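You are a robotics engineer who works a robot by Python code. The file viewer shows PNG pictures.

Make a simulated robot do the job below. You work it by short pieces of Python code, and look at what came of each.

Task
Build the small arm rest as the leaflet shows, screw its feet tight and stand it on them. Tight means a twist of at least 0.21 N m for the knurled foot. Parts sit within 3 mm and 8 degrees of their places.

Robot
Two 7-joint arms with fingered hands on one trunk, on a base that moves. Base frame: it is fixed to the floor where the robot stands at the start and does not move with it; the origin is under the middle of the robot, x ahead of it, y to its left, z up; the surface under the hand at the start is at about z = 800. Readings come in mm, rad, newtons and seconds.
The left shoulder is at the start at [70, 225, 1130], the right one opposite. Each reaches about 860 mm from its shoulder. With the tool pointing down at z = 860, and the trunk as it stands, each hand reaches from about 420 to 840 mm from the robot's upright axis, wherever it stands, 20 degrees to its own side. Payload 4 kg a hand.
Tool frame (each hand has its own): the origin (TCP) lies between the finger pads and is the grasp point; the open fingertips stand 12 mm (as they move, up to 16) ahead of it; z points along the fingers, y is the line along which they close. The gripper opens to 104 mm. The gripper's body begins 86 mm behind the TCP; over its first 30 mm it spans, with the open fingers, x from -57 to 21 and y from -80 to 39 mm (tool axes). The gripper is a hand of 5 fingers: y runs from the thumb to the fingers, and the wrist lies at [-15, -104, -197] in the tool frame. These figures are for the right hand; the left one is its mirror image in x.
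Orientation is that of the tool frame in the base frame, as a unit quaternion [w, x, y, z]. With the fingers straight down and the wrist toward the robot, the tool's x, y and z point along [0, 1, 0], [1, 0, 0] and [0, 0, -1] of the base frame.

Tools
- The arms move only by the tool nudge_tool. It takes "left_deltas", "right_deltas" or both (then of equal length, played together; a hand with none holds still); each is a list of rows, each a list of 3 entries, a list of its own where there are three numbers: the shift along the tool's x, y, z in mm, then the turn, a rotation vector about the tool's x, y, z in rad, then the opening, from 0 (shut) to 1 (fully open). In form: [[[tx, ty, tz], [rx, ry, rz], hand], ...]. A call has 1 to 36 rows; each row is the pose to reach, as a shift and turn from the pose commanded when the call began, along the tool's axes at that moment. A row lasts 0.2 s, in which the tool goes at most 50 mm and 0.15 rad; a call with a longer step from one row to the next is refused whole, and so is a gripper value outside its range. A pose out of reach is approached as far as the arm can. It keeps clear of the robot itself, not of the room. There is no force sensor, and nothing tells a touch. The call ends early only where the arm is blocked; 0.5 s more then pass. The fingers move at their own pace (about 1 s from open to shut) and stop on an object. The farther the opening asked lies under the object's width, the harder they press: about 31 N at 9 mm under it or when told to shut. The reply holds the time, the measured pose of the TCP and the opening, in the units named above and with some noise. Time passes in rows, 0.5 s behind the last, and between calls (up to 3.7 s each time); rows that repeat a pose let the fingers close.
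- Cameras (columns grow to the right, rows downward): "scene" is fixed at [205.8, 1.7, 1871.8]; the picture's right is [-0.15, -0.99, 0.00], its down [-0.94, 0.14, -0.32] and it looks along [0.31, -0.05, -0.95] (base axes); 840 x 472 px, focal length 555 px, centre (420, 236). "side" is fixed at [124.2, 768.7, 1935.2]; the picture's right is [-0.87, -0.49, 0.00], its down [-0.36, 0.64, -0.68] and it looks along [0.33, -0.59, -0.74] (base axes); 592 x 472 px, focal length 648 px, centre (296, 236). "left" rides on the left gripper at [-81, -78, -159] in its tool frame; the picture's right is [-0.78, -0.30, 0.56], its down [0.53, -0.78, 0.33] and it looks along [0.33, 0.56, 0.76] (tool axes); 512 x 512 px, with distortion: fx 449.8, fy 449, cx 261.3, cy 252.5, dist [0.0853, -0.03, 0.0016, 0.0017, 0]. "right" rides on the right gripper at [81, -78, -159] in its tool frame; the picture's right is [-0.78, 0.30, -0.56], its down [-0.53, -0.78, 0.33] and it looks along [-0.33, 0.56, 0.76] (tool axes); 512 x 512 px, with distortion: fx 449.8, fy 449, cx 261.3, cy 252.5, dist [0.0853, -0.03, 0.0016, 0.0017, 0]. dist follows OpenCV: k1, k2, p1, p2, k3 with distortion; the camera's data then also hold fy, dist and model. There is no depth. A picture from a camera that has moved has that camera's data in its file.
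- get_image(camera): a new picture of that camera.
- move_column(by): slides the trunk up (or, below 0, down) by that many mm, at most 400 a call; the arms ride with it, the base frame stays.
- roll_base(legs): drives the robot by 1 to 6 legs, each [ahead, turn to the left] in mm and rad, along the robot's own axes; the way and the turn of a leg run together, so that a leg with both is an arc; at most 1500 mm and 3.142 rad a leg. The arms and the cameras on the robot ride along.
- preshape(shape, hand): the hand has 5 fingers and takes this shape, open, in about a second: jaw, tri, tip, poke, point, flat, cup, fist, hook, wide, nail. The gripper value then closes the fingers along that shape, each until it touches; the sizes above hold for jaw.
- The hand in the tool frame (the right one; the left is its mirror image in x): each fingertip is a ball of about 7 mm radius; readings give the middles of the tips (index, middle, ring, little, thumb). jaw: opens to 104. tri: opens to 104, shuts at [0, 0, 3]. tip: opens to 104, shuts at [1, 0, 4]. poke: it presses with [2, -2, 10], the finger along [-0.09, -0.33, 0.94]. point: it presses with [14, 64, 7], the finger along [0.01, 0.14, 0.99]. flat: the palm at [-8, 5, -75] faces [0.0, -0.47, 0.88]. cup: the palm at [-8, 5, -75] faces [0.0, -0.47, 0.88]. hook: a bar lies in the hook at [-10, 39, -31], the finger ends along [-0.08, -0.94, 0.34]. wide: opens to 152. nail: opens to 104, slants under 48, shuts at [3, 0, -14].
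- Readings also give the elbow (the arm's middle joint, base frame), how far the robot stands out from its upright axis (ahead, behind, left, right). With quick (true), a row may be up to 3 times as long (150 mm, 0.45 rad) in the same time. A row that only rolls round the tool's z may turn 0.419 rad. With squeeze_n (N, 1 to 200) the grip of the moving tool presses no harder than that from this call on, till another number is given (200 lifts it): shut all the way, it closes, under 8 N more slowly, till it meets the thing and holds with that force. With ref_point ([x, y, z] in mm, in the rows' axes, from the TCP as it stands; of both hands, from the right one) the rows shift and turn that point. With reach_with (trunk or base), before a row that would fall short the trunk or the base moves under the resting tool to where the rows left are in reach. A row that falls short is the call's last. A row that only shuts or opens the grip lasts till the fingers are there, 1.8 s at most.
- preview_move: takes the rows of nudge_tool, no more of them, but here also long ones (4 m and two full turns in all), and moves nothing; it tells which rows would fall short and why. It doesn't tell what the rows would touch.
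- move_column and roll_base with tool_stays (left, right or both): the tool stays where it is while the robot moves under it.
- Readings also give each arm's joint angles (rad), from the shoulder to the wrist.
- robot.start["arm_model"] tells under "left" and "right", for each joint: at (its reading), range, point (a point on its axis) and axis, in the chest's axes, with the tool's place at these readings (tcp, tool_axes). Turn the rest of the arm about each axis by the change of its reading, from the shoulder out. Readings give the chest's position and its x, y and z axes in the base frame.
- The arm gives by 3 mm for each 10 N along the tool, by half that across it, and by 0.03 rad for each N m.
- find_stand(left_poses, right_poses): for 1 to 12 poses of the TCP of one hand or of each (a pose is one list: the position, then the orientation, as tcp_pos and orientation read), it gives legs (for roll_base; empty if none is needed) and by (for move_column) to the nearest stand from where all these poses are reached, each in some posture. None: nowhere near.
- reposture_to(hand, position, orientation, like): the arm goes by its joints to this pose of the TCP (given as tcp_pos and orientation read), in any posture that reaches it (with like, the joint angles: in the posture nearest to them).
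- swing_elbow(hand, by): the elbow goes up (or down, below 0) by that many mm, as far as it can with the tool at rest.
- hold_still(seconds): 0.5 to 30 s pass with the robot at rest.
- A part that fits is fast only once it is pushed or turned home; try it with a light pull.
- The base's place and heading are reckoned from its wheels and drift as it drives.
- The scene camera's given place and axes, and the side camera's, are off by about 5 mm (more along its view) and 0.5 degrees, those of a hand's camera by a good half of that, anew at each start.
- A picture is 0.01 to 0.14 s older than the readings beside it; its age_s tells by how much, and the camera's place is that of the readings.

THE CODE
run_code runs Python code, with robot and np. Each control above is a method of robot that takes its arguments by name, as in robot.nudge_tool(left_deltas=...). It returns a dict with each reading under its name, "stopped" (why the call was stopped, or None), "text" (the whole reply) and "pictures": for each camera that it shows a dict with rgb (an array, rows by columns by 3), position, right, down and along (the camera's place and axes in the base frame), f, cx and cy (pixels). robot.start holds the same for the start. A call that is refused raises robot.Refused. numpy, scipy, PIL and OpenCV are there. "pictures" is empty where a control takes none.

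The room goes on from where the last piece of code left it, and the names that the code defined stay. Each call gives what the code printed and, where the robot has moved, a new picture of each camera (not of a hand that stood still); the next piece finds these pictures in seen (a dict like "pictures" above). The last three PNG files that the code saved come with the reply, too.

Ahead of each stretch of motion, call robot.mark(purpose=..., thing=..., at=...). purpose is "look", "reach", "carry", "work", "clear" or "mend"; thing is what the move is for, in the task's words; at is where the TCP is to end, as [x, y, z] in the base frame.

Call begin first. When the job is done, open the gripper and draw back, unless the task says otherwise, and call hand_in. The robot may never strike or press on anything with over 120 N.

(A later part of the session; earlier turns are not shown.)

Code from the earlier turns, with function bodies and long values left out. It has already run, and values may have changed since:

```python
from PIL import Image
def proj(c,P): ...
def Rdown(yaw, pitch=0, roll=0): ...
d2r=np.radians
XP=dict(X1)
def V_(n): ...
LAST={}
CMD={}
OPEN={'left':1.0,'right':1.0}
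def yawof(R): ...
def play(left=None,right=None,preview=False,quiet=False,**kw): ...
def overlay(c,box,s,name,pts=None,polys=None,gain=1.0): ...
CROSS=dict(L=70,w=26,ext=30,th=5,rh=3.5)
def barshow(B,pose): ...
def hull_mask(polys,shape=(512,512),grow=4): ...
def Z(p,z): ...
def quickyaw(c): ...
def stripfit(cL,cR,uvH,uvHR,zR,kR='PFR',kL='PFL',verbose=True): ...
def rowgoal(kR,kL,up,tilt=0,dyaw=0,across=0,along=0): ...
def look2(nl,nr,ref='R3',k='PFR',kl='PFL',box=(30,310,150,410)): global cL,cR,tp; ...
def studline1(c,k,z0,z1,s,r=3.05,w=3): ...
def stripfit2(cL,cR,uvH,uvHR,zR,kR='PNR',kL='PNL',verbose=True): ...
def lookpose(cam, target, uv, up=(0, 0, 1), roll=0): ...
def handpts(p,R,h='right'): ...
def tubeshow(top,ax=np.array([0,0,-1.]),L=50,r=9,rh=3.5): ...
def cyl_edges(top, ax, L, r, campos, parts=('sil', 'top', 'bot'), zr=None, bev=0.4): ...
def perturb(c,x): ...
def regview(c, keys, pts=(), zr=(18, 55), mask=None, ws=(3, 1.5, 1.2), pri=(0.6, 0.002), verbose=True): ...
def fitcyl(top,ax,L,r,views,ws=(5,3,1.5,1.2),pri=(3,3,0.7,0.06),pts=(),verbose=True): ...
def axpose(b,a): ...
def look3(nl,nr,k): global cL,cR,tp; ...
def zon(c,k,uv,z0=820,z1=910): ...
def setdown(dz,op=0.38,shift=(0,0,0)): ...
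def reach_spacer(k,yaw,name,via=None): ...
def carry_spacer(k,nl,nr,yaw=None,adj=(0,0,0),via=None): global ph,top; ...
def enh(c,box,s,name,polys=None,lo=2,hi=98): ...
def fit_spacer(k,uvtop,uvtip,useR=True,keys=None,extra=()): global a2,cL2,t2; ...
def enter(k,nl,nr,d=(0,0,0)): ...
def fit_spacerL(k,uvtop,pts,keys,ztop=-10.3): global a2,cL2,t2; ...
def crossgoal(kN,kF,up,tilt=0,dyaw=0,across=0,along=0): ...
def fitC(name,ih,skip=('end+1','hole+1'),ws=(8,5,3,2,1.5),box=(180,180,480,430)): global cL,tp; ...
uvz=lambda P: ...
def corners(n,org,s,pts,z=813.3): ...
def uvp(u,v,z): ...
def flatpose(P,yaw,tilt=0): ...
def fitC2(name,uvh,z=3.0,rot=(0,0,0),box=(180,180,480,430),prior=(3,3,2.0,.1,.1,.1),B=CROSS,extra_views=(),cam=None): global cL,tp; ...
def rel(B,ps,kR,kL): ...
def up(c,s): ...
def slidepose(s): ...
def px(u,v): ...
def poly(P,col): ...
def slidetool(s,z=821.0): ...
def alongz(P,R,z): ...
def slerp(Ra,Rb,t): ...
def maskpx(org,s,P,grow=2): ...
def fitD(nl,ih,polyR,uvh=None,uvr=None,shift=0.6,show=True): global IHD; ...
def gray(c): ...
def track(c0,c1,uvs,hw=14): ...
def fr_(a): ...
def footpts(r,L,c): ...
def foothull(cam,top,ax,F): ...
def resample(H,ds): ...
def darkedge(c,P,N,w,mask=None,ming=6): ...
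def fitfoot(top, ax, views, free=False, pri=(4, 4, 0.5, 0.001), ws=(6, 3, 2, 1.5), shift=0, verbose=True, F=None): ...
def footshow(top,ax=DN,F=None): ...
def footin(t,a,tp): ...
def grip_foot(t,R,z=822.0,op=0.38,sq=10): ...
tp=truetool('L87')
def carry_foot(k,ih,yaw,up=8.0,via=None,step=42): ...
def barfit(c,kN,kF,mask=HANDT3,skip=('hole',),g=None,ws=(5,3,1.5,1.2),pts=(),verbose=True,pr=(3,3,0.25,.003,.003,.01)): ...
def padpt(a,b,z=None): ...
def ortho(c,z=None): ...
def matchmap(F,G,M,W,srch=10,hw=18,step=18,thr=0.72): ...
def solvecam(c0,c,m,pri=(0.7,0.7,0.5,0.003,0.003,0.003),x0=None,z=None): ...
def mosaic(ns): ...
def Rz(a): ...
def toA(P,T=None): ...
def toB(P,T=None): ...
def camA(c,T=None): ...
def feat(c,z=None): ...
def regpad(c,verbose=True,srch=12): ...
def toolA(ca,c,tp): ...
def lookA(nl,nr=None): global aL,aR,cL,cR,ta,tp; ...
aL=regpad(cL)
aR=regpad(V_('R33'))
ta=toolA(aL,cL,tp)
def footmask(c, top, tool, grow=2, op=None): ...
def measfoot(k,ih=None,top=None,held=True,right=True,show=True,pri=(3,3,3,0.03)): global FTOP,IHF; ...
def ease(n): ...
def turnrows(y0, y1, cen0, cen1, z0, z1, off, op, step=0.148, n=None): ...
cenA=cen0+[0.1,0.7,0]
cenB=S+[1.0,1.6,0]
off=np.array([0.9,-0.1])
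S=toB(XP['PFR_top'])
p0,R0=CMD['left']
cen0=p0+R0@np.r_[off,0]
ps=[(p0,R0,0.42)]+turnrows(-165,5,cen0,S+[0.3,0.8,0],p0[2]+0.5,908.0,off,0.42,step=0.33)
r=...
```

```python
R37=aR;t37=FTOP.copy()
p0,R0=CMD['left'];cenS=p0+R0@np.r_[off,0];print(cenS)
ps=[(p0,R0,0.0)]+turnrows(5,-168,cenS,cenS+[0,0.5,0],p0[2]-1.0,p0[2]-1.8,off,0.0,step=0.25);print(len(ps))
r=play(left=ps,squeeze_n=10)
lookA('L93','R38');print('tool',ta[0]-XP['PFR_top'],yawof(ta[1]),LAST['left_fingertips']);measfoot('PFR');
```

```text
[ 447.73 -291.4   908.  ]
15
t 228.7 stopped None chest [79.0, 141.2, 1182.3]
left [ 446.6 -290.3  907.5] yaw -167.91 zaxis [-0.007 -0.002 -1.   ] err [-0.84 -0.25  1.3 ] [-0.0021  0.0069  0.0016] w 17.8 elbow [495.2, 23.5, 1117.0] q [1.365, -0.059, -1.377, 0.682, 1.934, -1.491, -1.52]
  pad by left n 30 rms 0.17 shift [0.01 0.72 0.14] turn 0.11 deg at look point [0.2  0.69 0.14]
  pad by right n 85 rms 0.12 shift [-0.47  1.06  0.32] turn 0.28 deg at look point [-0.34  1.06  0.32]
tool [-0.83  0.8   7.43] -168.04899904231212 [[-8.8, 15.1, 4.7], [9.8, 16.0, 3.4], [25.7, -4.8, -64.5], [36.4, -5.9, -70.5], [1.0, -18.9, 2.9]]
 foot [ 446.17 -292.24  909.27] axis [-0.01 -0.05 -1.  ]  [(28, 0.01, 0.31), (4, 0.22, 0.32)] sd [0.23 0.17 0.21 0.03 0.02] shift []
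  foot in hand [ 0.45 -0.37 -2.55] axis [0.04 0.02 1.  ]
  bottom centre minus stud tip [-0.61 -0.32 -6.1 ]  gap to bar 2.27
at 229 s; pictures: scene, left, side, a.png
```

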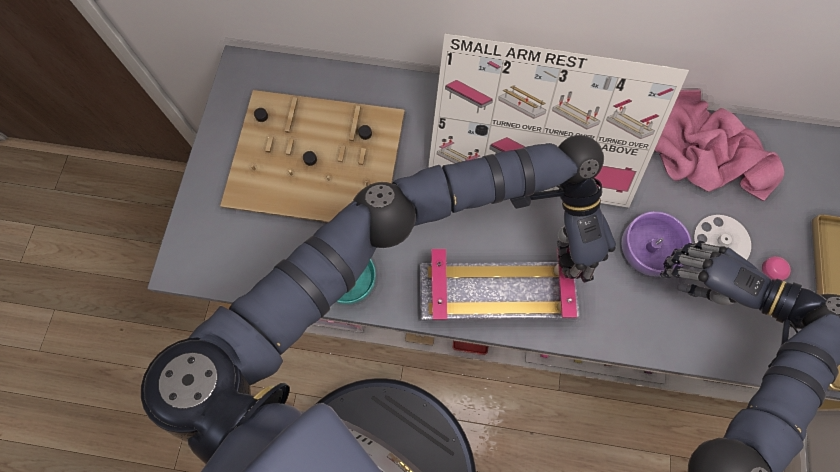

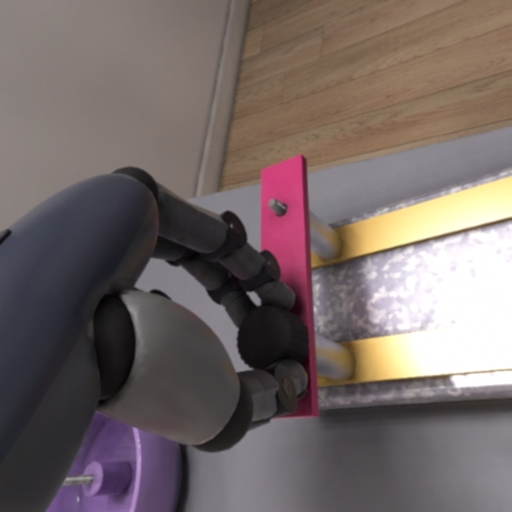

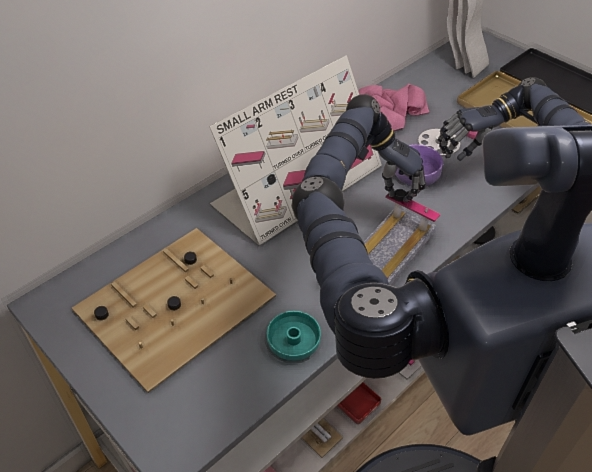

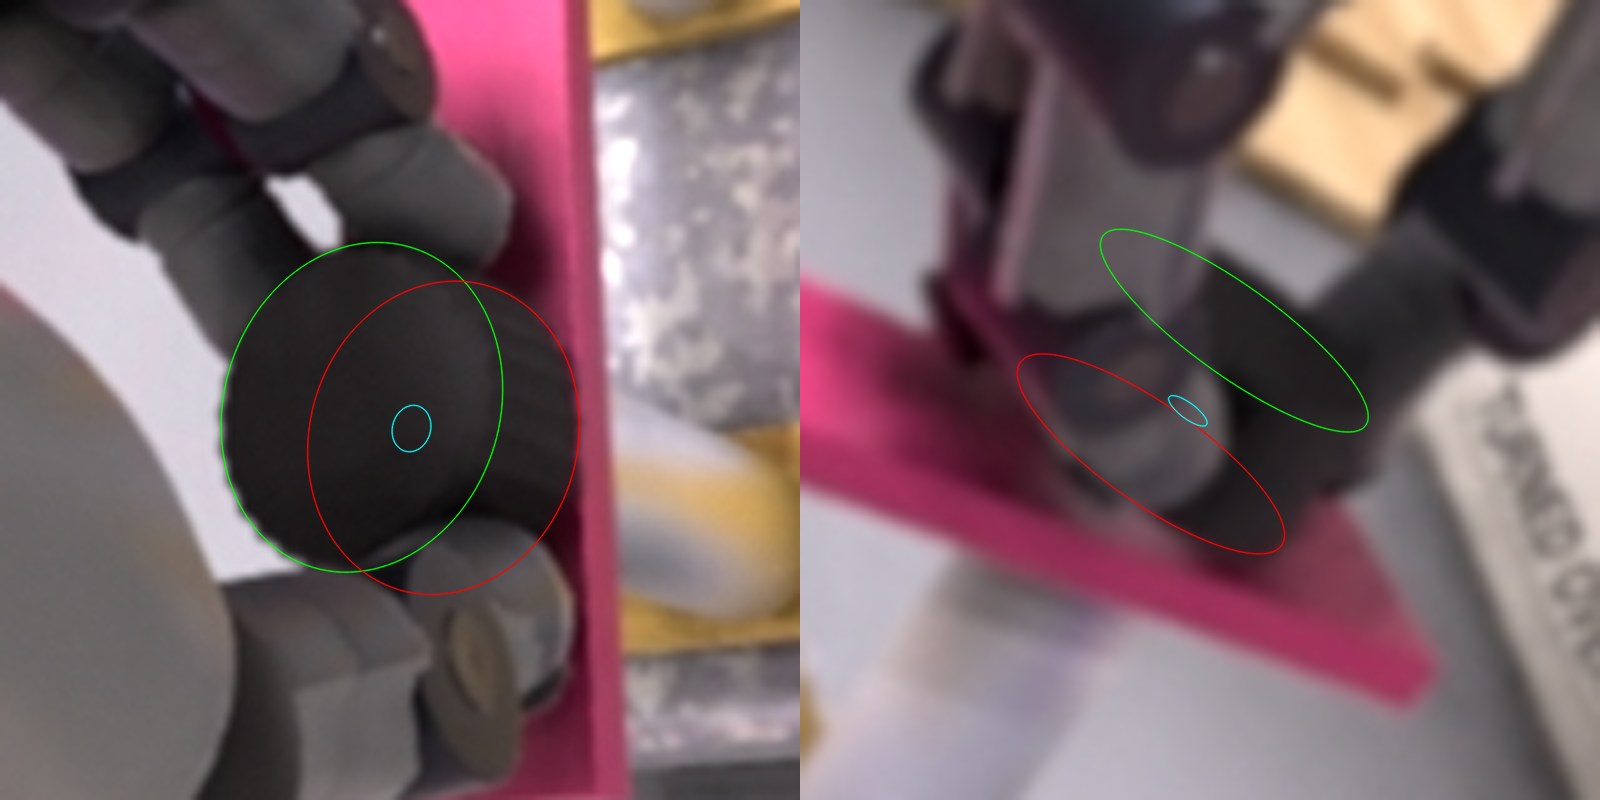

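```python
def back(y1,cen,z,op=0.40,step=0.38):
    p0,R0=CMD['left'];c0=p0+R0@np.r_[off,0];y0=YAW[0]
    ps=[(p0,R0,op)]+turnrows(y0,y1,c0,cen,max(p0[2]+1.0,z-0.5),z,off,op,step=step);YAW[0]=y1
    return ps
def stroke(y1,dc=(0,0.5,0),press=(1.0,1.8),step=0.25):
    p0,R0=CMD['left'];c0=p0+R0@np.r_[off,0];y0=YAW[0];YAW[0]=y1
    return [(p0,R0,0.0)]+turnrows(y0,y1,c0,c0+np.array(dc,float),p0[2]-press[0],p0[2]-press[1],off,0.0,step=step)
YAW=[-168.0];PADT=(aL['T']+aR['T'])/2
r=play(left=back(5,cenS+[-0.6,-0.1,0],907.5),squeeze_n=10)
lookA('L94','R39');print('tool',ta[0]-XP['PFR_top'],yawof(ta[1]));measfoot('PFR',top=FTOP,held=False,pri=(3,3,3,0.01));print(FTOP-t37)
```

```text
t 232.4 stopped None chest [79.6, 140.2, 1179.4]
left [ 447.4 -293.5  907.1] yaw 5.11 zaxis [-0.003 -0.    -1.   ] err [ 0.09 -1.11 -0.4 ] [-0.0001  0.0028  0.0018] w 40.7 elbow [466.1, -0.7, 1123.4] q [1.396, -0.178, -1.578, 1.143, 0.848, -1.857, 2.07]
  pad by left n 86 rms 0.11 shift [0.33 0.18 0.03] turn 0.26 deg at look point [0.4  0.16 0.03]
  pad by right n 56 rms 0.12 shift [-0.32  0.21 -0.13] turn 0.24 deg at look point [-0.31  0.21 -0.13]
tool [-0.53 -1.28  8.51] 4.83811590513866
 foot [ 446.43 -292.61  909.74] axis [-0.01 -0.01 -1.  ]  [(48, 0.01, 0.3), (19, -0.15, 0.33)] sd [0.1  0.11 0.12 0.01 0.01] shift []
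  foot in hand [ 1.31  0.53 -1.94] axis [-0.01 -0.01  1.  ]
  bottom centre minus stud tip [-0.28 -0.11 -5.65]  gap to bar 2.74
[ 0.06 -0.01 -0.65]
at 232 s; pictures: scene, left, side, a.png
```

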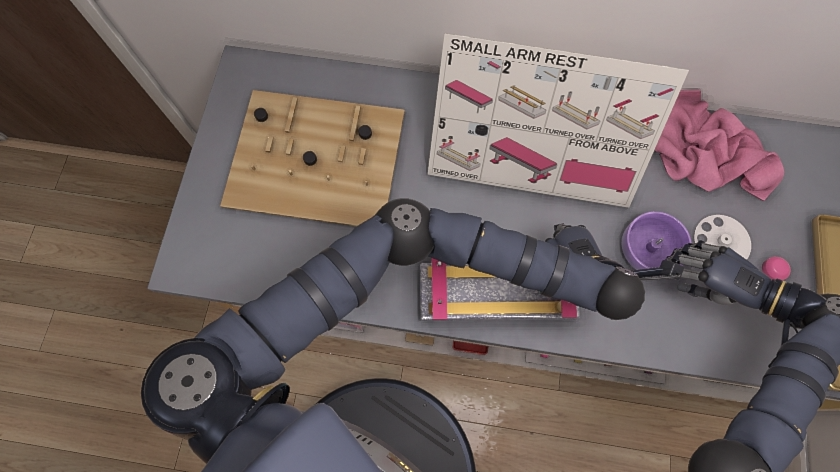

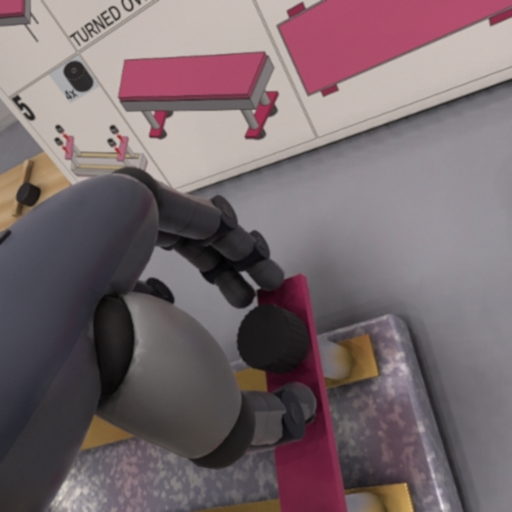

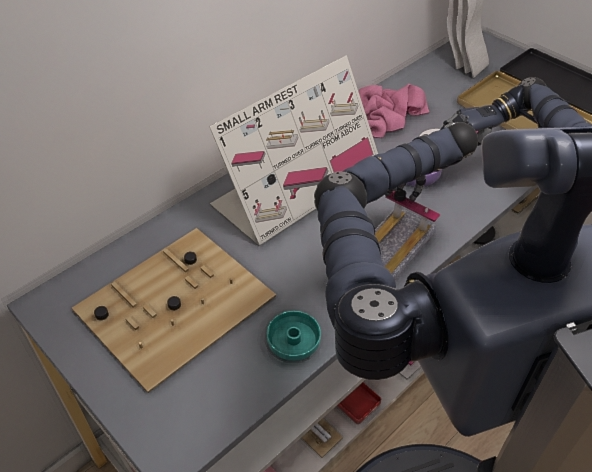

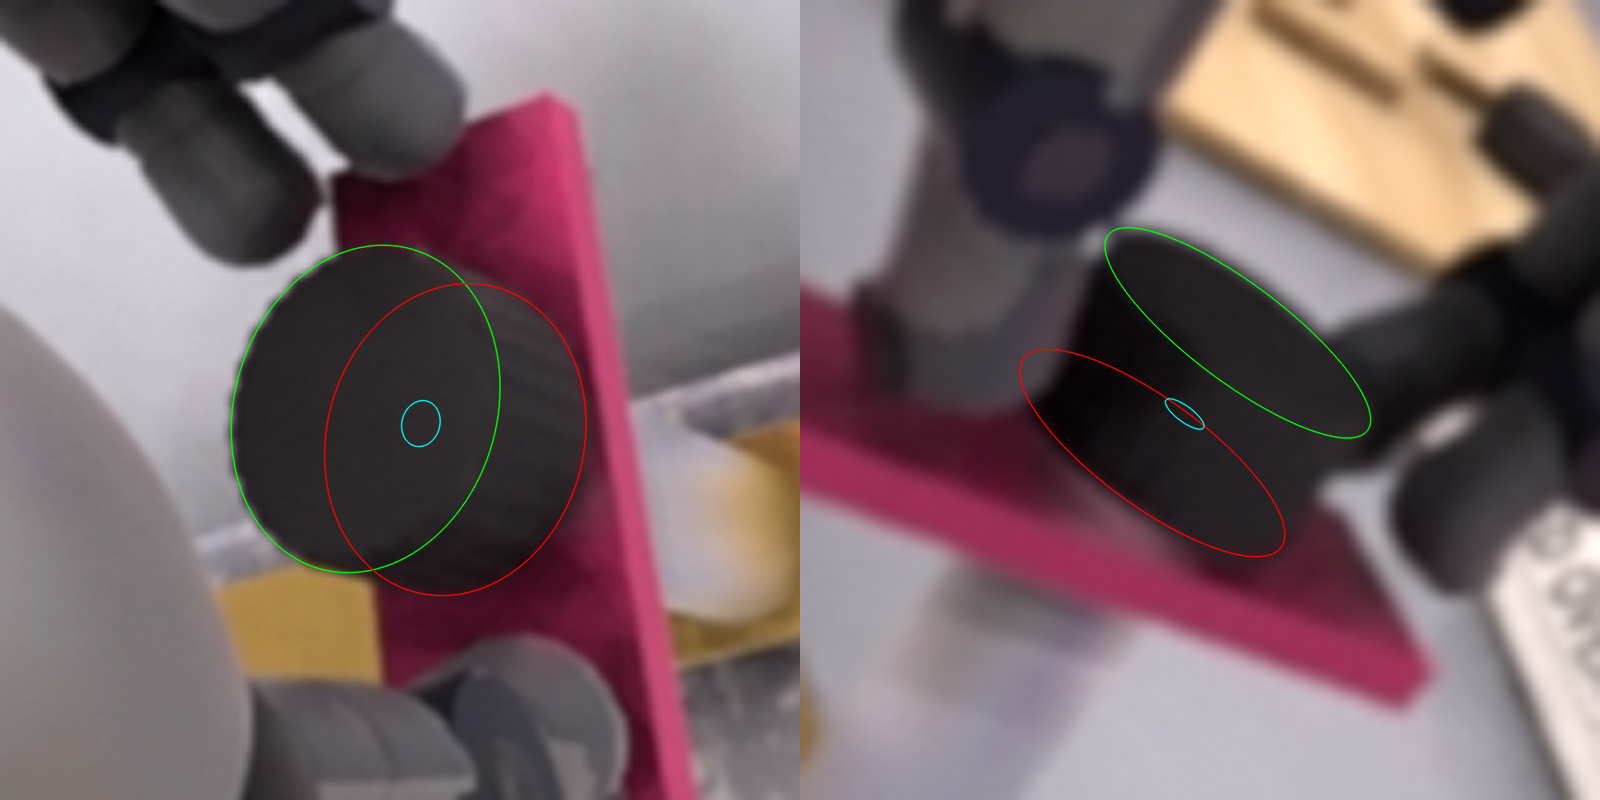

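```python
R39=aR;t39=FTOP.copy();L93=V_('L93')
r=play(left=stroke(-168,dc=(0.3,0.6,0),press=(0.6,1.2)),squeeze_n=9)
lookA('L95');print(LAST['left_fingertips'])
r=play(left=back(5,cenS+[-0.6,0.2,0],907.2),squeeze_n=9)
lookA('L96','R40');print('tool',ta[0]-XP['PFR_top'],yawof(ta[1]));measfoot('PFR',top=FTOP,held=False,pri=(3,3,3,0.01));print(FTOP-t37)
def topedge(c,k,z):
    # height of a foot from its far top rim in a low view, and of the bar's top near it
    S=XP[k+'_top'];d=Z(S-c['position'],0);ph=np.arctan2(d[1],d[0]);t=ph+np.linspace(-0.9,0.35,12);N=np.c_[np.cos(t),np.sin(t),0*t];P=Z(S,z)+12.9*N
    u=proj(c,P);T=proj(c,P+0.2*np.c_[-np.sin(t),np.cos(t),0*t])-u;T/=np.linalg.norm(T,axis=1)[:,None];n=np.c_[T[:,1],-T[:,0]];up_=proj(c,P+[0,0,1.])-u;n*=np.sign((n*up_).sum(1))[:,None]
    o=[]
    for i in range(len(P)):
        q,_=darkedge(c,u[i:i+1],n[i:i+1],2.5)
        o.append(z+((q[0]-u[i])@n[i])/(up_[i]@n[i]) if len(q) else np.nan)
    return np.array(o)
for c in(R37,R39,aR): print(topedge(c,'PFR',909.6).round(2))
```

```text
t 236.5 stopped None chest [78.8, 140.4, 1179.7]
left [ 447.7 -290.6  906.9] yaw -167.82 zaxis [-0.009  0.005 -1.   ] err [ 0.56 -0.55  0.6 ] [0.0047 0.009  0.0031] w 20.0 elbow [499.4, 18.7, 1120.5] q [1.375, -0.059, -1.4, 0.677, 1.962, -1.491, -1.522]
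  pad by left n 36 rms 0.16 shift [-0.06 -0.01  0.01] turn 0.40 deg at look point [ 0.63 -0.11  0.01]
[[-9.0, 13.8, 4.5], [8.7, 17.1, 3.1], [24.8, -5.0, -64.6], [37.3, -6.1, -70.0], [-1.3, -18.8, 3.1]]
t 240.1 stopped None chest [80.3, 140.2, 1180.7]
left [ 446.4 -293.2  908.6] yaw 4.78 zaxis [ 0.002 -0.004 -1.   ] err [-0.91 -1.11  1.4 ] [-0.0042 -0.0016 -0.0038] w 42.2 elbow [466.6, -3.6, 1124.5] q [1.386, -0.175, -1.567, 1.15, 0.829, -1.861, 2.063]
  pad by left n 85 rms 0.10 shift [ 1.03 -0.45  0.73] turn 0.28 deg at look point [ 1.12 -0.47  0.73]
  pad by right n 58 rms 0.13 shift [0.04 0.21 0.23] turn 0.33 deg at look point [0.06 0.22 0.23]
tool [-1.38 -1.16  8.26] 4.436874329525974
 foot [ 446.33 -292.51  909.38] axis [-0.01 -0.01 -1.  ]  [(58, 0.03, 0.45), (21, -0.15, 0.34)] sd [0.09 0.11 0.11 0.01 0.01] shift []
  foot in hand [ 1.22  1.28 -1.84] axis [-0.01 -0.01  1.  ]
  bottom centre minus stud tip [-0.31 -0.05 -6.01]  gap to bar 2.38
[-0.04  0.09 -1.01]
[   nan    nan    nan 910.2  910.   909.89 909.89 909.89 909.99 909.99 909.99 909.89]
[   nan    nan    nan 909.7  909.4  909.31 909.31 909.31 909.31 909.31 909.31 909.31]
[   nan    nan    nan 909.6  909.3  909.11 909.11 909.11 909.11 909.11 909.02 909.02]
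at 240 s; pictures: scene, side, a.png
```

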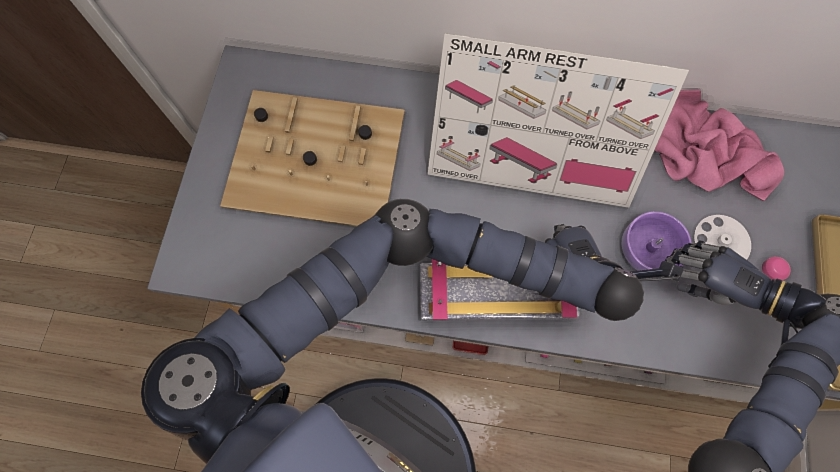

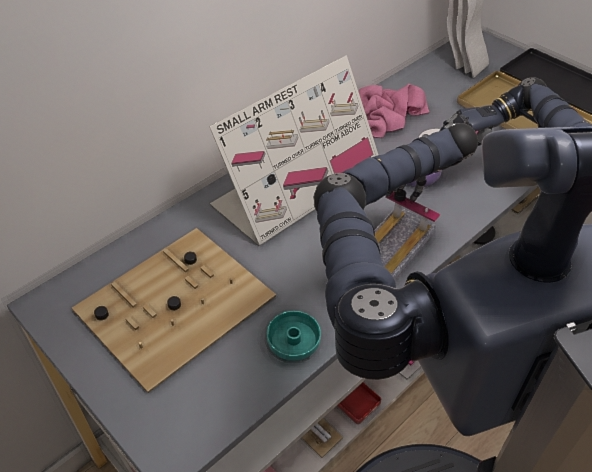

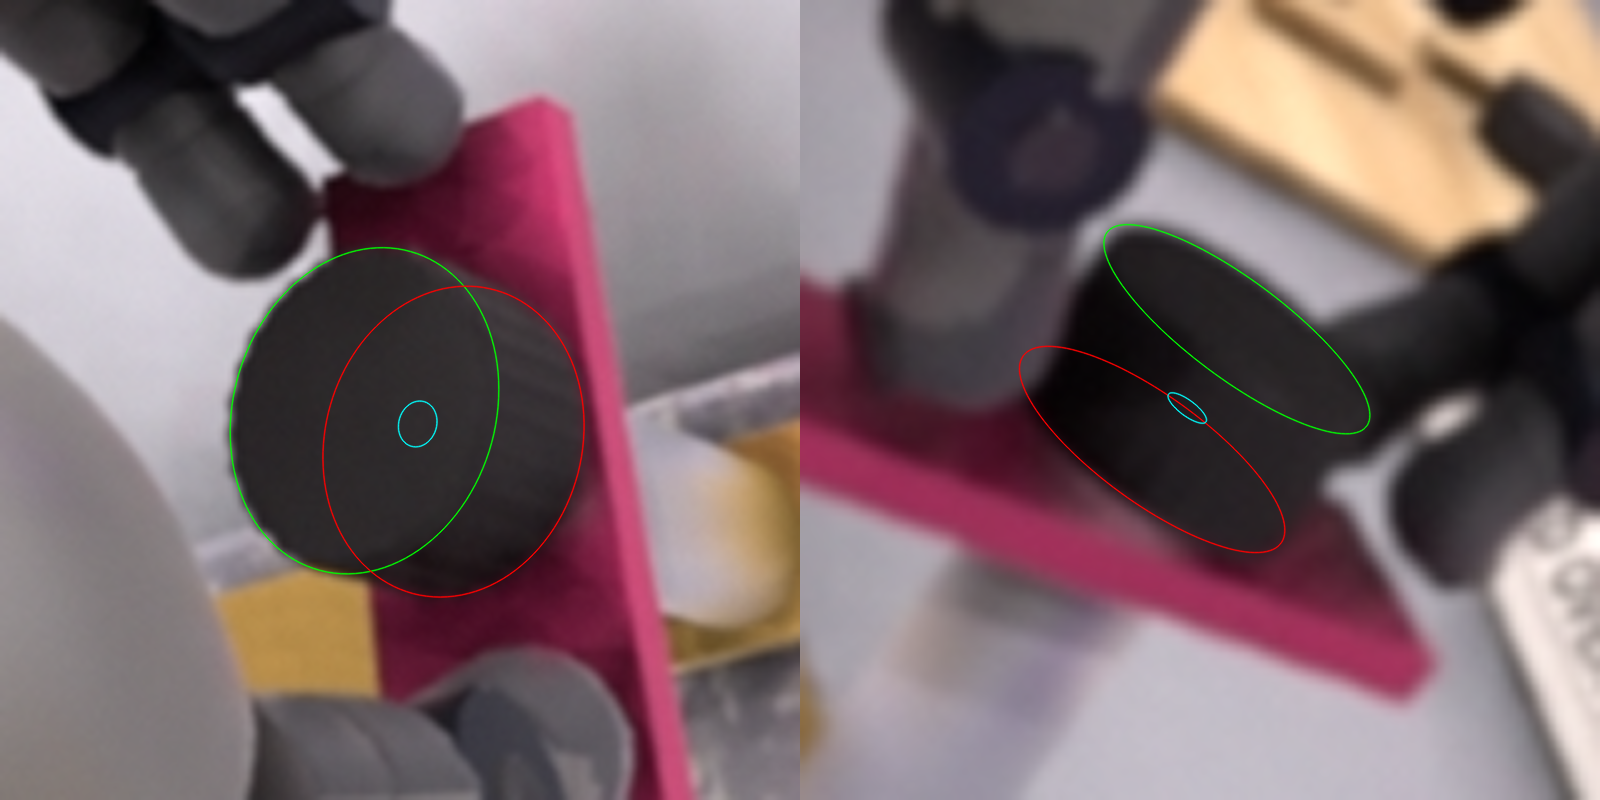

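```python
mR=hull_mask([[(135,60),(260,60),(260,170),(195,165),(135,150)]])
bR=barfit(aR,'PNR','PFR',mask=mR,pr=(1,0.3,0.5,.01,.01,.005));rel(CROSS,bR,'PNR','PFR')
NV=[97,41]
def nxt(right=False):
    nl='L%d'%NV[0];NV[0]+=1;nr=None
    if right: nr='R%d'%NV[1];NV[1]+=1
    lookA(nl,nr);return nl
def endinfo(n):
    print('  ',n,'yaw cmd %.2f  by camera %.2f  on pad %.2f'%(yawof(CMD['left'][1]),yawof(tp[1]),yawof(ta[1])),'tips',np.array(LAST['left_fingertips'])[[0,1,4]].tolist(),'z %.2f'%ta[0][2])
def strip_(ns,name='b.png',box=(205,255,335,425),s=3):
    Image.fromarray(np.hstack([overlay(V_(n),box,s,None,gain=1.8) for n in ns])).save(name)
ends=['L93','L95']
r=play(left=stroke(-168,dc=(0.3,0.4,0),press=(0.5,1.0)),squeeze_n=9,quiet=True);n=nxt();endinfo(n);ends.append(n)
if abs(np.degrees(aL['T'][2]))<1.5:
    ps=back(5,cenS+[-0.3,0.4,0],906.9);CM=(dict(CMD),dict(OPEN));CMD['left']=ps[-1][:2];ps+=stroke(-168,dc=(0.2,0.3,0),press=(0.5,1.0));CMD['left']=CM[0]['left']
    r=play(left=ps,squeeze_n=9);n=nxt();endinfo(n);ends.append(n)
strip_(ends)
```

```text
right side-1 23 out 0.05 sd 0.28;   right side+1 43 out 0.06 sd 0.24;   right end-1 15 out -0.02 sd 0.07;   right end+1 14 out 0.09 sd 0.38;
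    moved [ 0.01  0.07 -0.17] [ 0.45 -0.35  0.11] sd [0.13 0.27 0.14] [0.23 0.08 0.18] view shift [] []
across,along,up  PFR [ 0.13 -0.04 -8.34] PNR [-0.    0.05 -7.92] roll 0.45
  pad by left n 30 rms 0.17 shift [-0.52  0.44  0.26] turn 0.09 deg at look point [-0.35  0.41  0.26]
   L97 yaw cmd -168.00  by camera -168.03  on pad -168.12 tips [[-10.9, 14.1, 3.7], [8.5, 17.0, 4.5], [-0.8, -17.3, 3.6]] z 906.30
t 252.3 stopped None chest [80.0, 140.5, 1183.4]
left [ 447.7 -290.4  907.6] yaw -168.07 zaxis [-0.011 -0.004 -1.   ] err [ 0.36 -0.55  1.7 ] [-0.004   0.011  -0.0012] w 16.9 elbow [498.3, 25.2, 1116.2] q [1.36, -0.056, -1.37, 0.684, 1.93, -1.492, -1.524]
  pad by left n 30 rms 0.16 shift [ 0.95 -0.13  0.41] turn 0.42 deg at look point [ 1.72 -0.24  0.41]
   L98 yaw cmd -168.00  by camera -168.04  on pad -168.47 tips [[-8.8, 14.3, 3.7], [8.7, 15.8, 4.4], [-0.4, -19.7, 2.9]] z 906.62
at 252 s; pictures: scene, left, side, b.png
```

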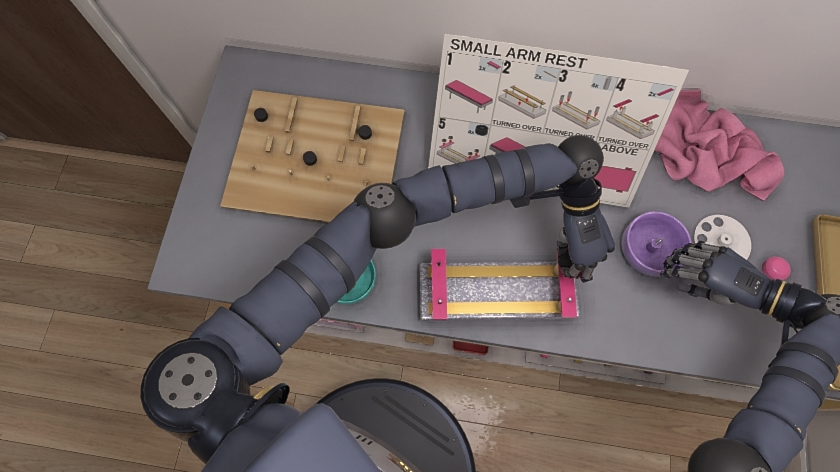

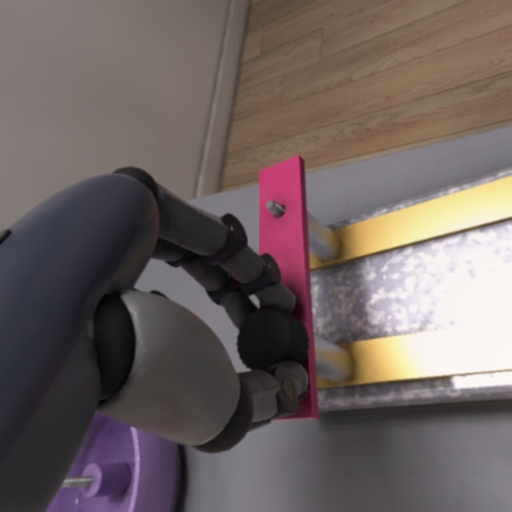

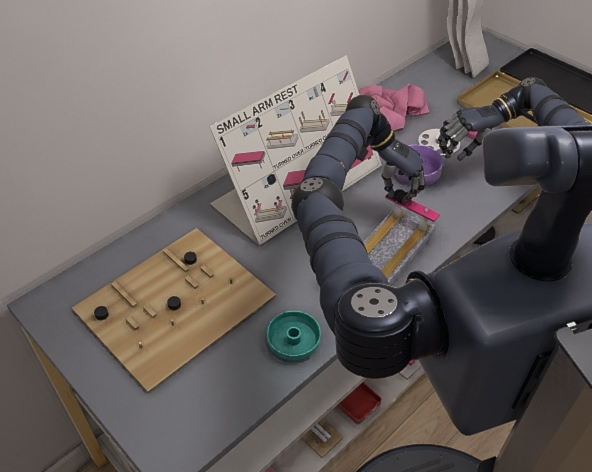

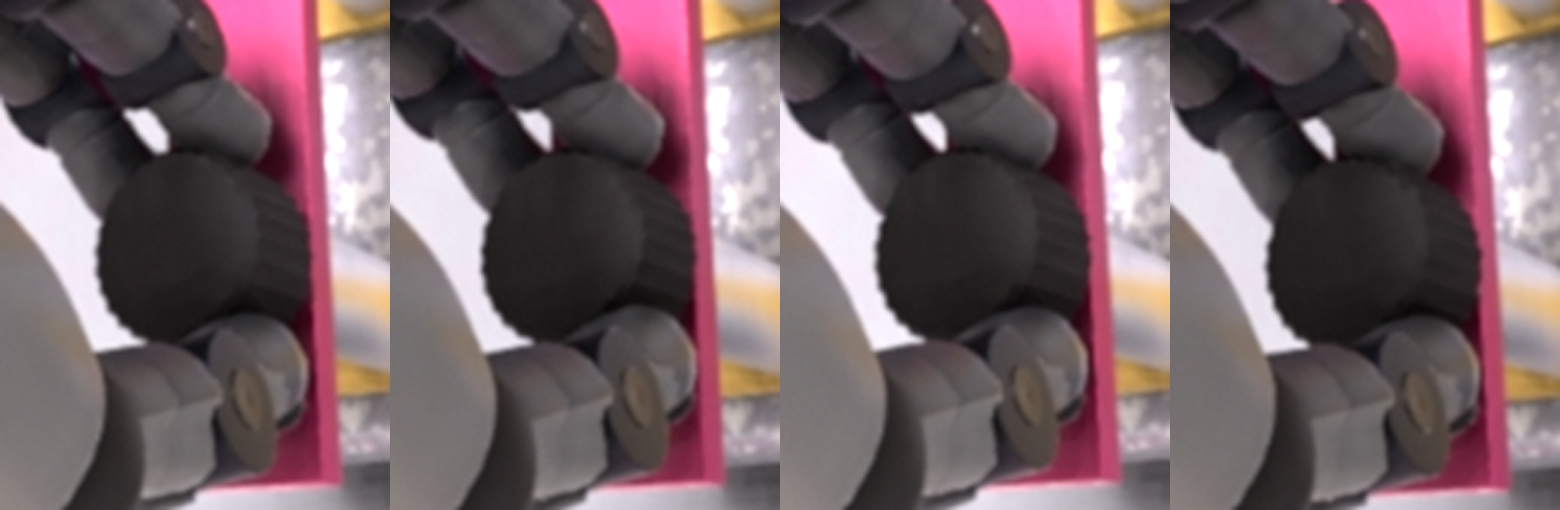

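```python
r=play(left=back(5,cenS+[0.0,0.4,0],906.4),squeeze_n=9)
n=nxt(True);print('tool',ta[0]-XP['PFR_top'],yawof(ta[1]));measfoot('PFR',top=FTOP-[0,0,1],held=False,pri=(3,3,3,0.01));print(FTOP-t37,topedge(aR,'PFR',908.6).round(2))
bR=barfit(aR,'PNR','PFR',mask=mR,pr=(1,0.3,0.5,.01,.01,.005),verbose=False);rel(CROSS,bR,'PNR','PFR')
```

```text
t 255.9 stopped None chest [79.6, 141.9, 1182.3]
left [ 448.2 -291.9  905.7] yaw 5.11 zaxis [-0.003 -0.003 -1.   ] err [ 0.29 -0.01 -0.7 ] [-0.0029  0.0027  0.0018] w 40.4 elbow [468.7, -3.5, 1117.0] q [1.372, -0.171, -1.555, 1.148, 0.813, -1.862, 2.059]
  pad by left n 84 rms 0.10 shift [1.36 1.78 0.29] turn 0.47 deg at look point [1.51 1.74 0.29]
  pad by right n 61 rms 0.12 shift [0.49 1.6  0.37] turn 0.37 deg at look point [0.55 1.6  0.37]
tool [-0.81 -1.4   6.78] 4.5367607750164956
 foot [ 446.31 -292.75  908.44] axis [-0.01 -0.01 -1.  ]  [(61, 0.07, 0.43), (19, -0.16, 0.26)] sd [0.08 0.1  0.11 0.01 0.01] shift []
  foot in hand [ 1.27  0.68 -2.38] axis [-0.   -0.01  1.  ]
  bottom centre minus stud tip [-0.37 -0.22 -6.94]  gap to bar 1.44
[-0.06 -0.14 -1.95] [   nan    nan    nan 908.3  908.1  908.01 908.01 908.01 908.01 908.11 908.11 908.02]
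across,along,up  PFR [-0.03 -0.25 -8.9 ] PNR [ 0.01 -0.16 -7.96] roll 0.48
at 256 s; pictures: scene, left, side, a.png
```

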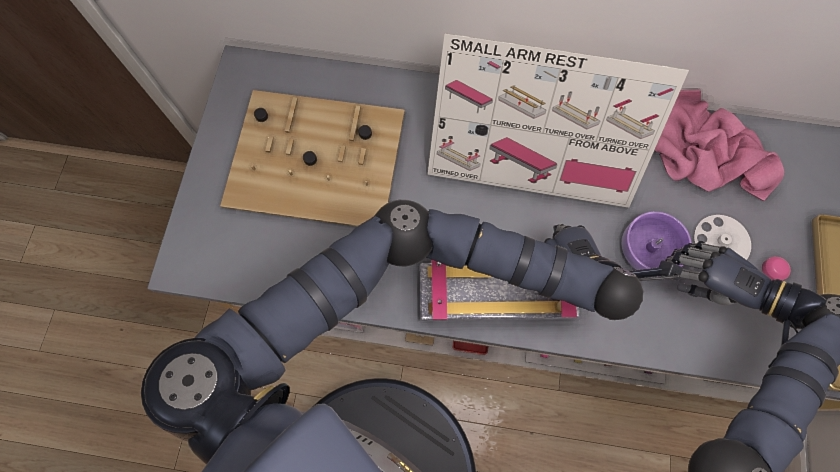

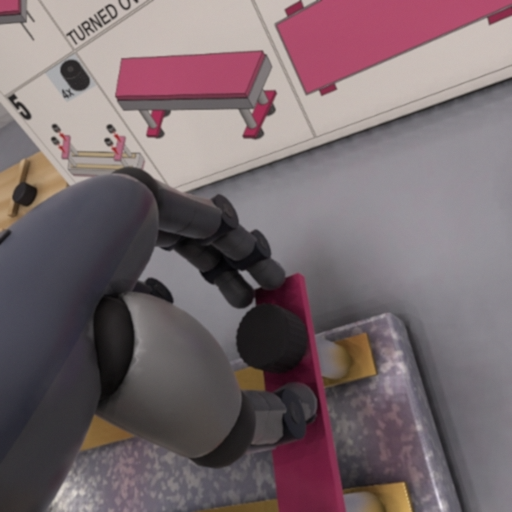

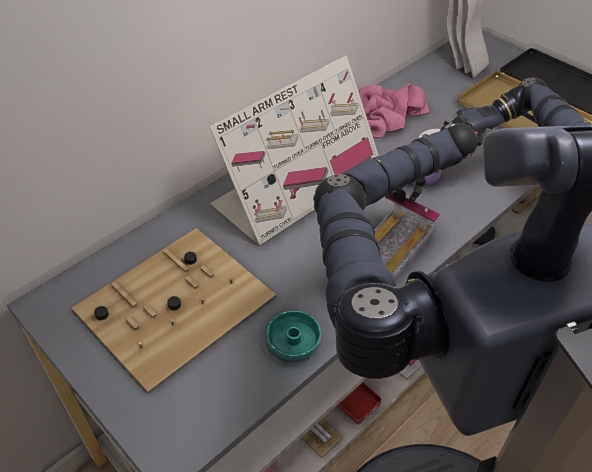

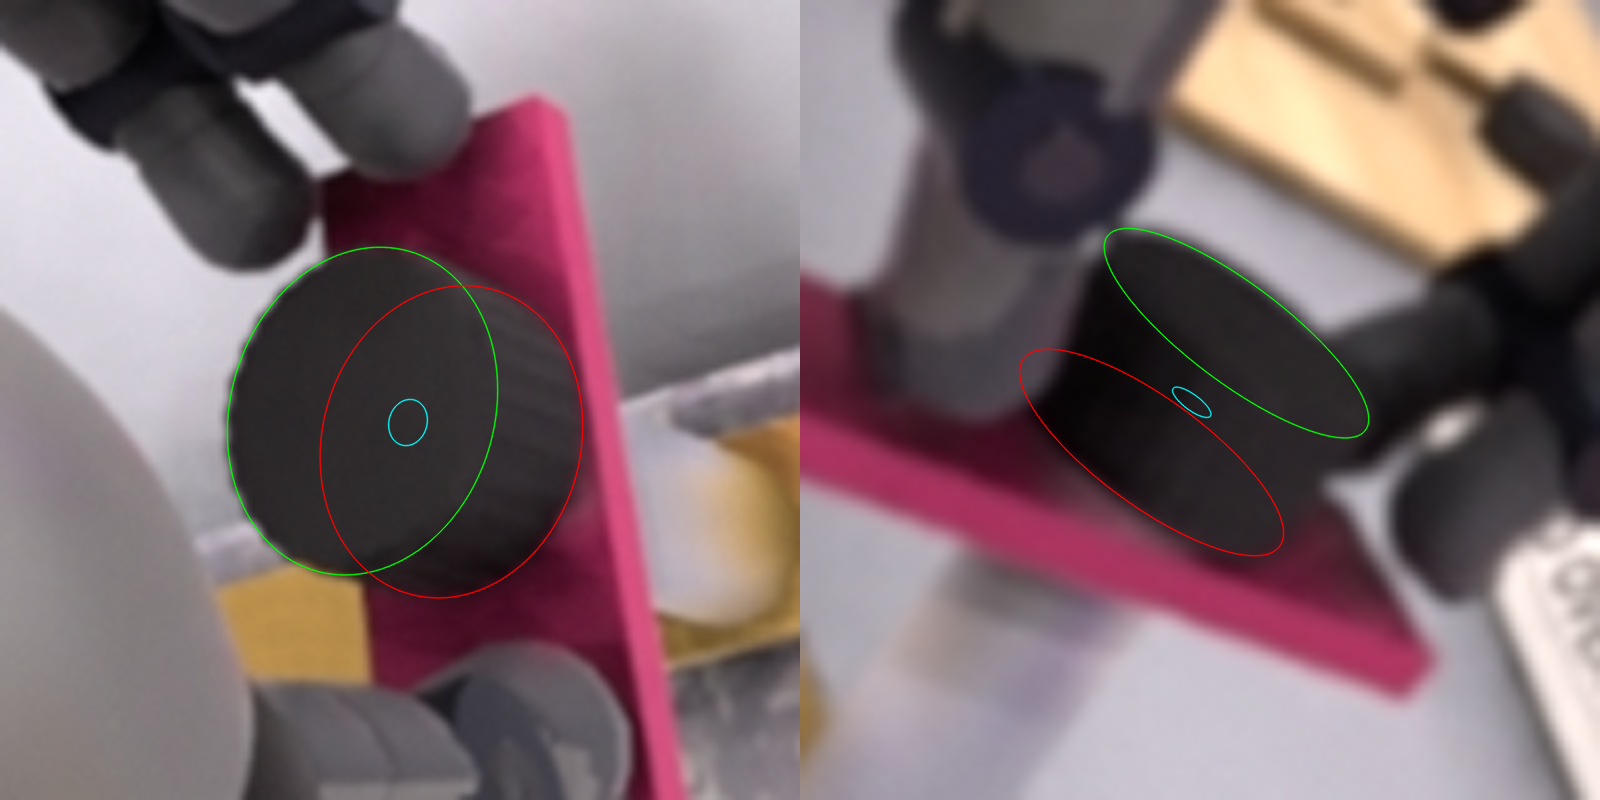

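```python
gD=rowgoal('PNR','PFR',-8.2);ims=[]
for c in(R37,R39,aR):
    u=proj(c,Z(XP['PFR_top'],895))[0].round().astype(int);ims.append(overlay(c,(u[0]-35,u[1]-35,u[0]+45,u[1]+45),6,None,polys=barshow(CROSS,gD),gain=1.9))
ims2=[]
for c in(R37,R39,aR):
    u=proj(c,Z(XP['PFR_top'],895))[0].round().astype(int);ims2.append(overlay(c,(u[0]-35,u[1]-35,u[0]+45,u[1]+45),6,None,gain=2.6))
Image.fromarray(np.vstack([np.hstack(ims),np.hstack(ims2)])).save('a.png')
```

```text
at 256 s; pictures: a.png
```

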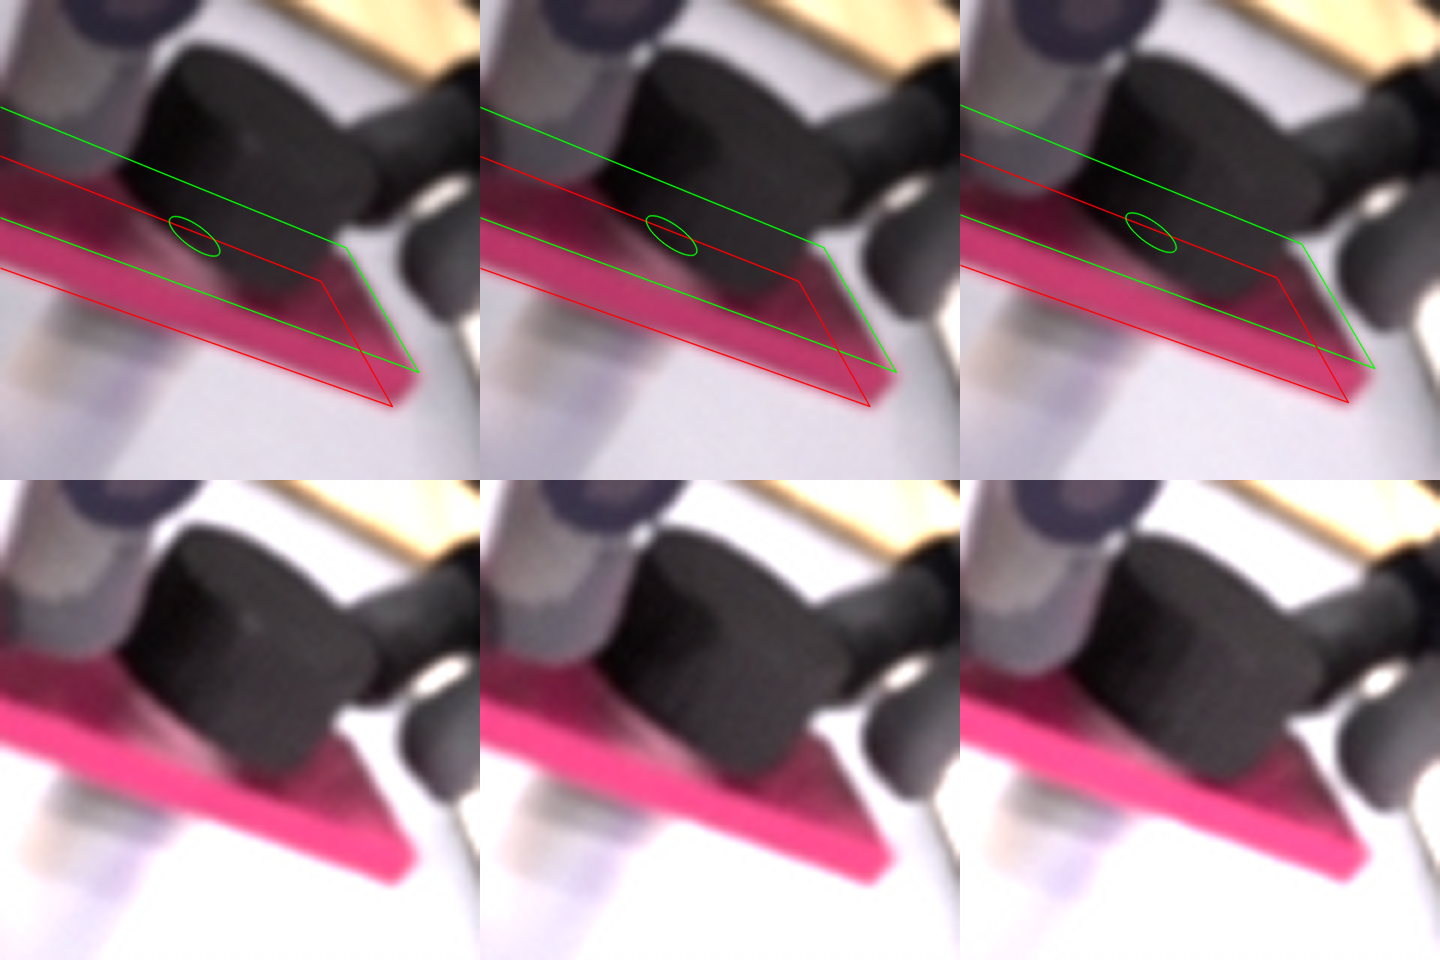

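```python
PADT=(aL['T']+aR['T'])/2;R41=aR
r=play(left=stroke(-168,dc=(-0.2,0.3,0),press=(0.3,0.6)),squeeze_n=9);n=nxt(True);endinfo(n);ends.append(n);strip_(ends[-4:])
```

```text
t 260.0 stopped None chest [80.0, 141.3, 1180.3]
left [ 446.9 -290.4  905.1] yaw -168.39 zaxis [-0.01  0.   -1.  ] err [-0.34 -0.55 -0.7 ] [ 0.0004  0.01   -0.0069] w 17.6 elbow [498.3, 23.8, 1117.4] q [1.368, -0.058, -1.388, 0.681, 1.95, -1.492, -1.529]
  pad by left n 30 rms 0.17 shift [0.29 0.86 0.05] turn 0.13 deg at look point [0.52 0.83 0.05]
  pad by right n 83 rms 0.12 shift [-0.07  1.16  0.23] turn 0.26 deg at look point [0.06 1.15 0.23]
   L100 yaw cmd -168.00  by camera -168.38  on pad -168.50 tips [[-9.6, 14.1, 4.1], [7.6, 16.5, 3.2], [0.6, -19.1, 2.7]] z 904.80
at 260 s; pictures: scene, left, side, b.png
```

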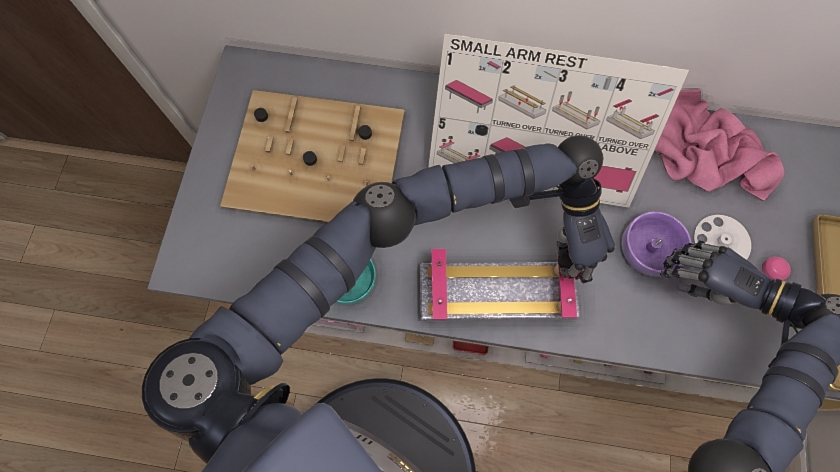

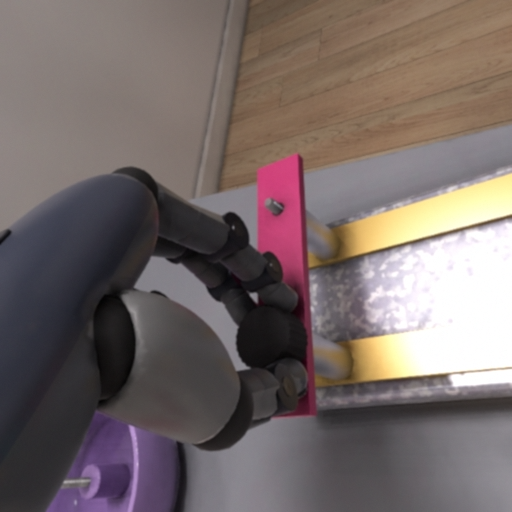

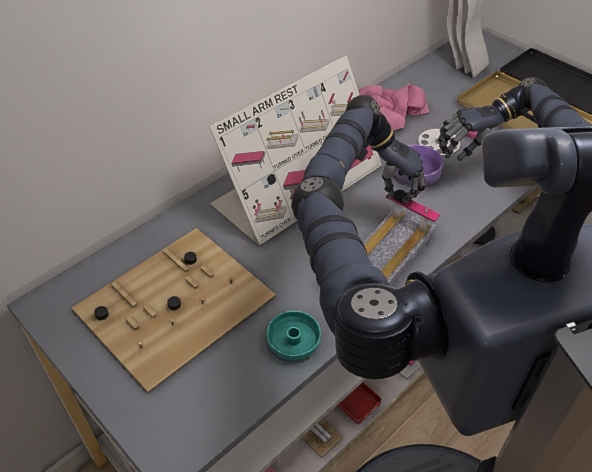

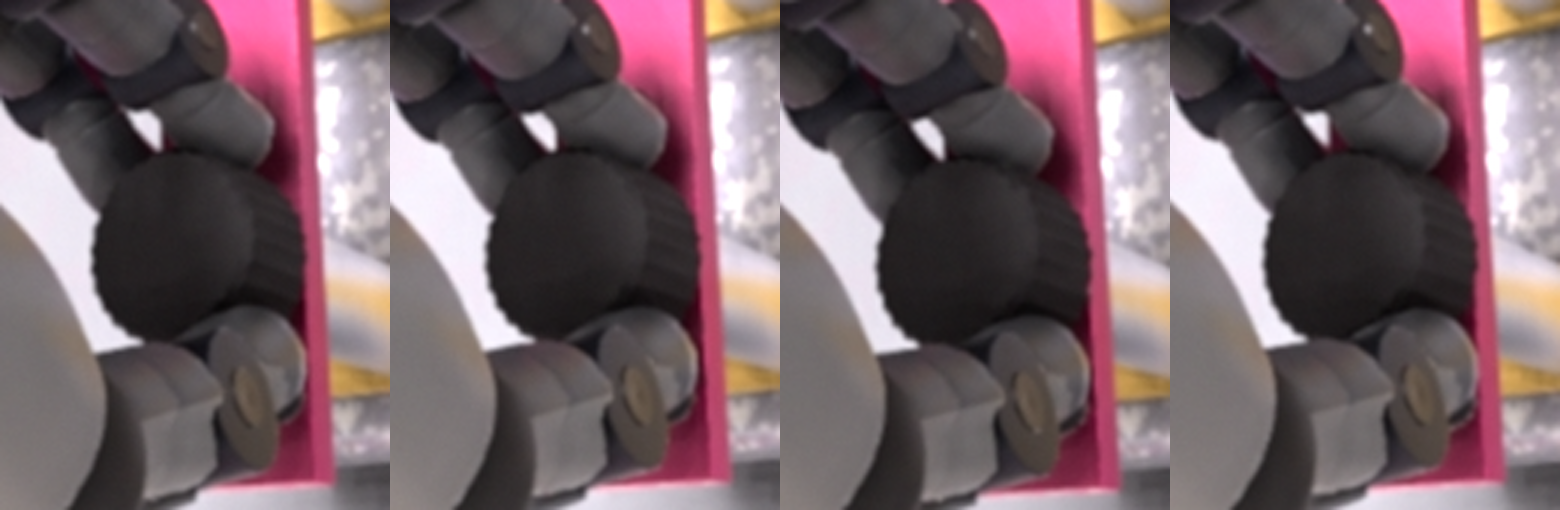

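```python
def cycle(y0,y1,cen,z,dc=(0,0.3,0),press=(0.3,0.6),op=0.40,sstep=0.27):
    keep=CMD['left'];ps=back(y0,cen,z,op);CMD['left']=ps[-1][:2];ps+=stroke(y1,dc=dc,press=press,step=sstep);CMD['left']=keep;return ps
r=play(left=cycle(5,-168,cenS+[-0.2,0.4,0],906.2),squeeze_n=9);n=nxt(True);endinfo(n);ends.append(n);strip_(ends[-4:])
```

```text
t 267.5 stopped None chest [79.2, 141.1, 1183.0]
left [ 446.  -289.7  905.3] yaw -167.98 zaxis [-0.01  -0.002 -1.   ] err [-1.24  0.15 -0.3 ] [-0.0024  0.0097  0.0003] w 19.4 elbow [497.5, 23.1, 1118.6] q [1.36, -0.061, -1.37, 0.677, 1.927, -1.494, -1.525]
  pad by left n 30 rms 0.16 shift [-0.07  1.55  0.18] turn 0.15 deg at look point [0.2  1.51 0.18]
  pad by right n 82 rms 0.12 shift [0.05 1.57 0.62] turn 0.20 deg at look point [0.14 1.57 0.62]
   L101 yaw cmd -168.00  by camera -168.04  on pad -168.19 tips [[-9.1, 15.6, 3.9], [8.6, 15.7, 3.6], [0.6, -19.1, 2.7]] z 905.23
at 268 s; pictures: scene, side, b.png
```

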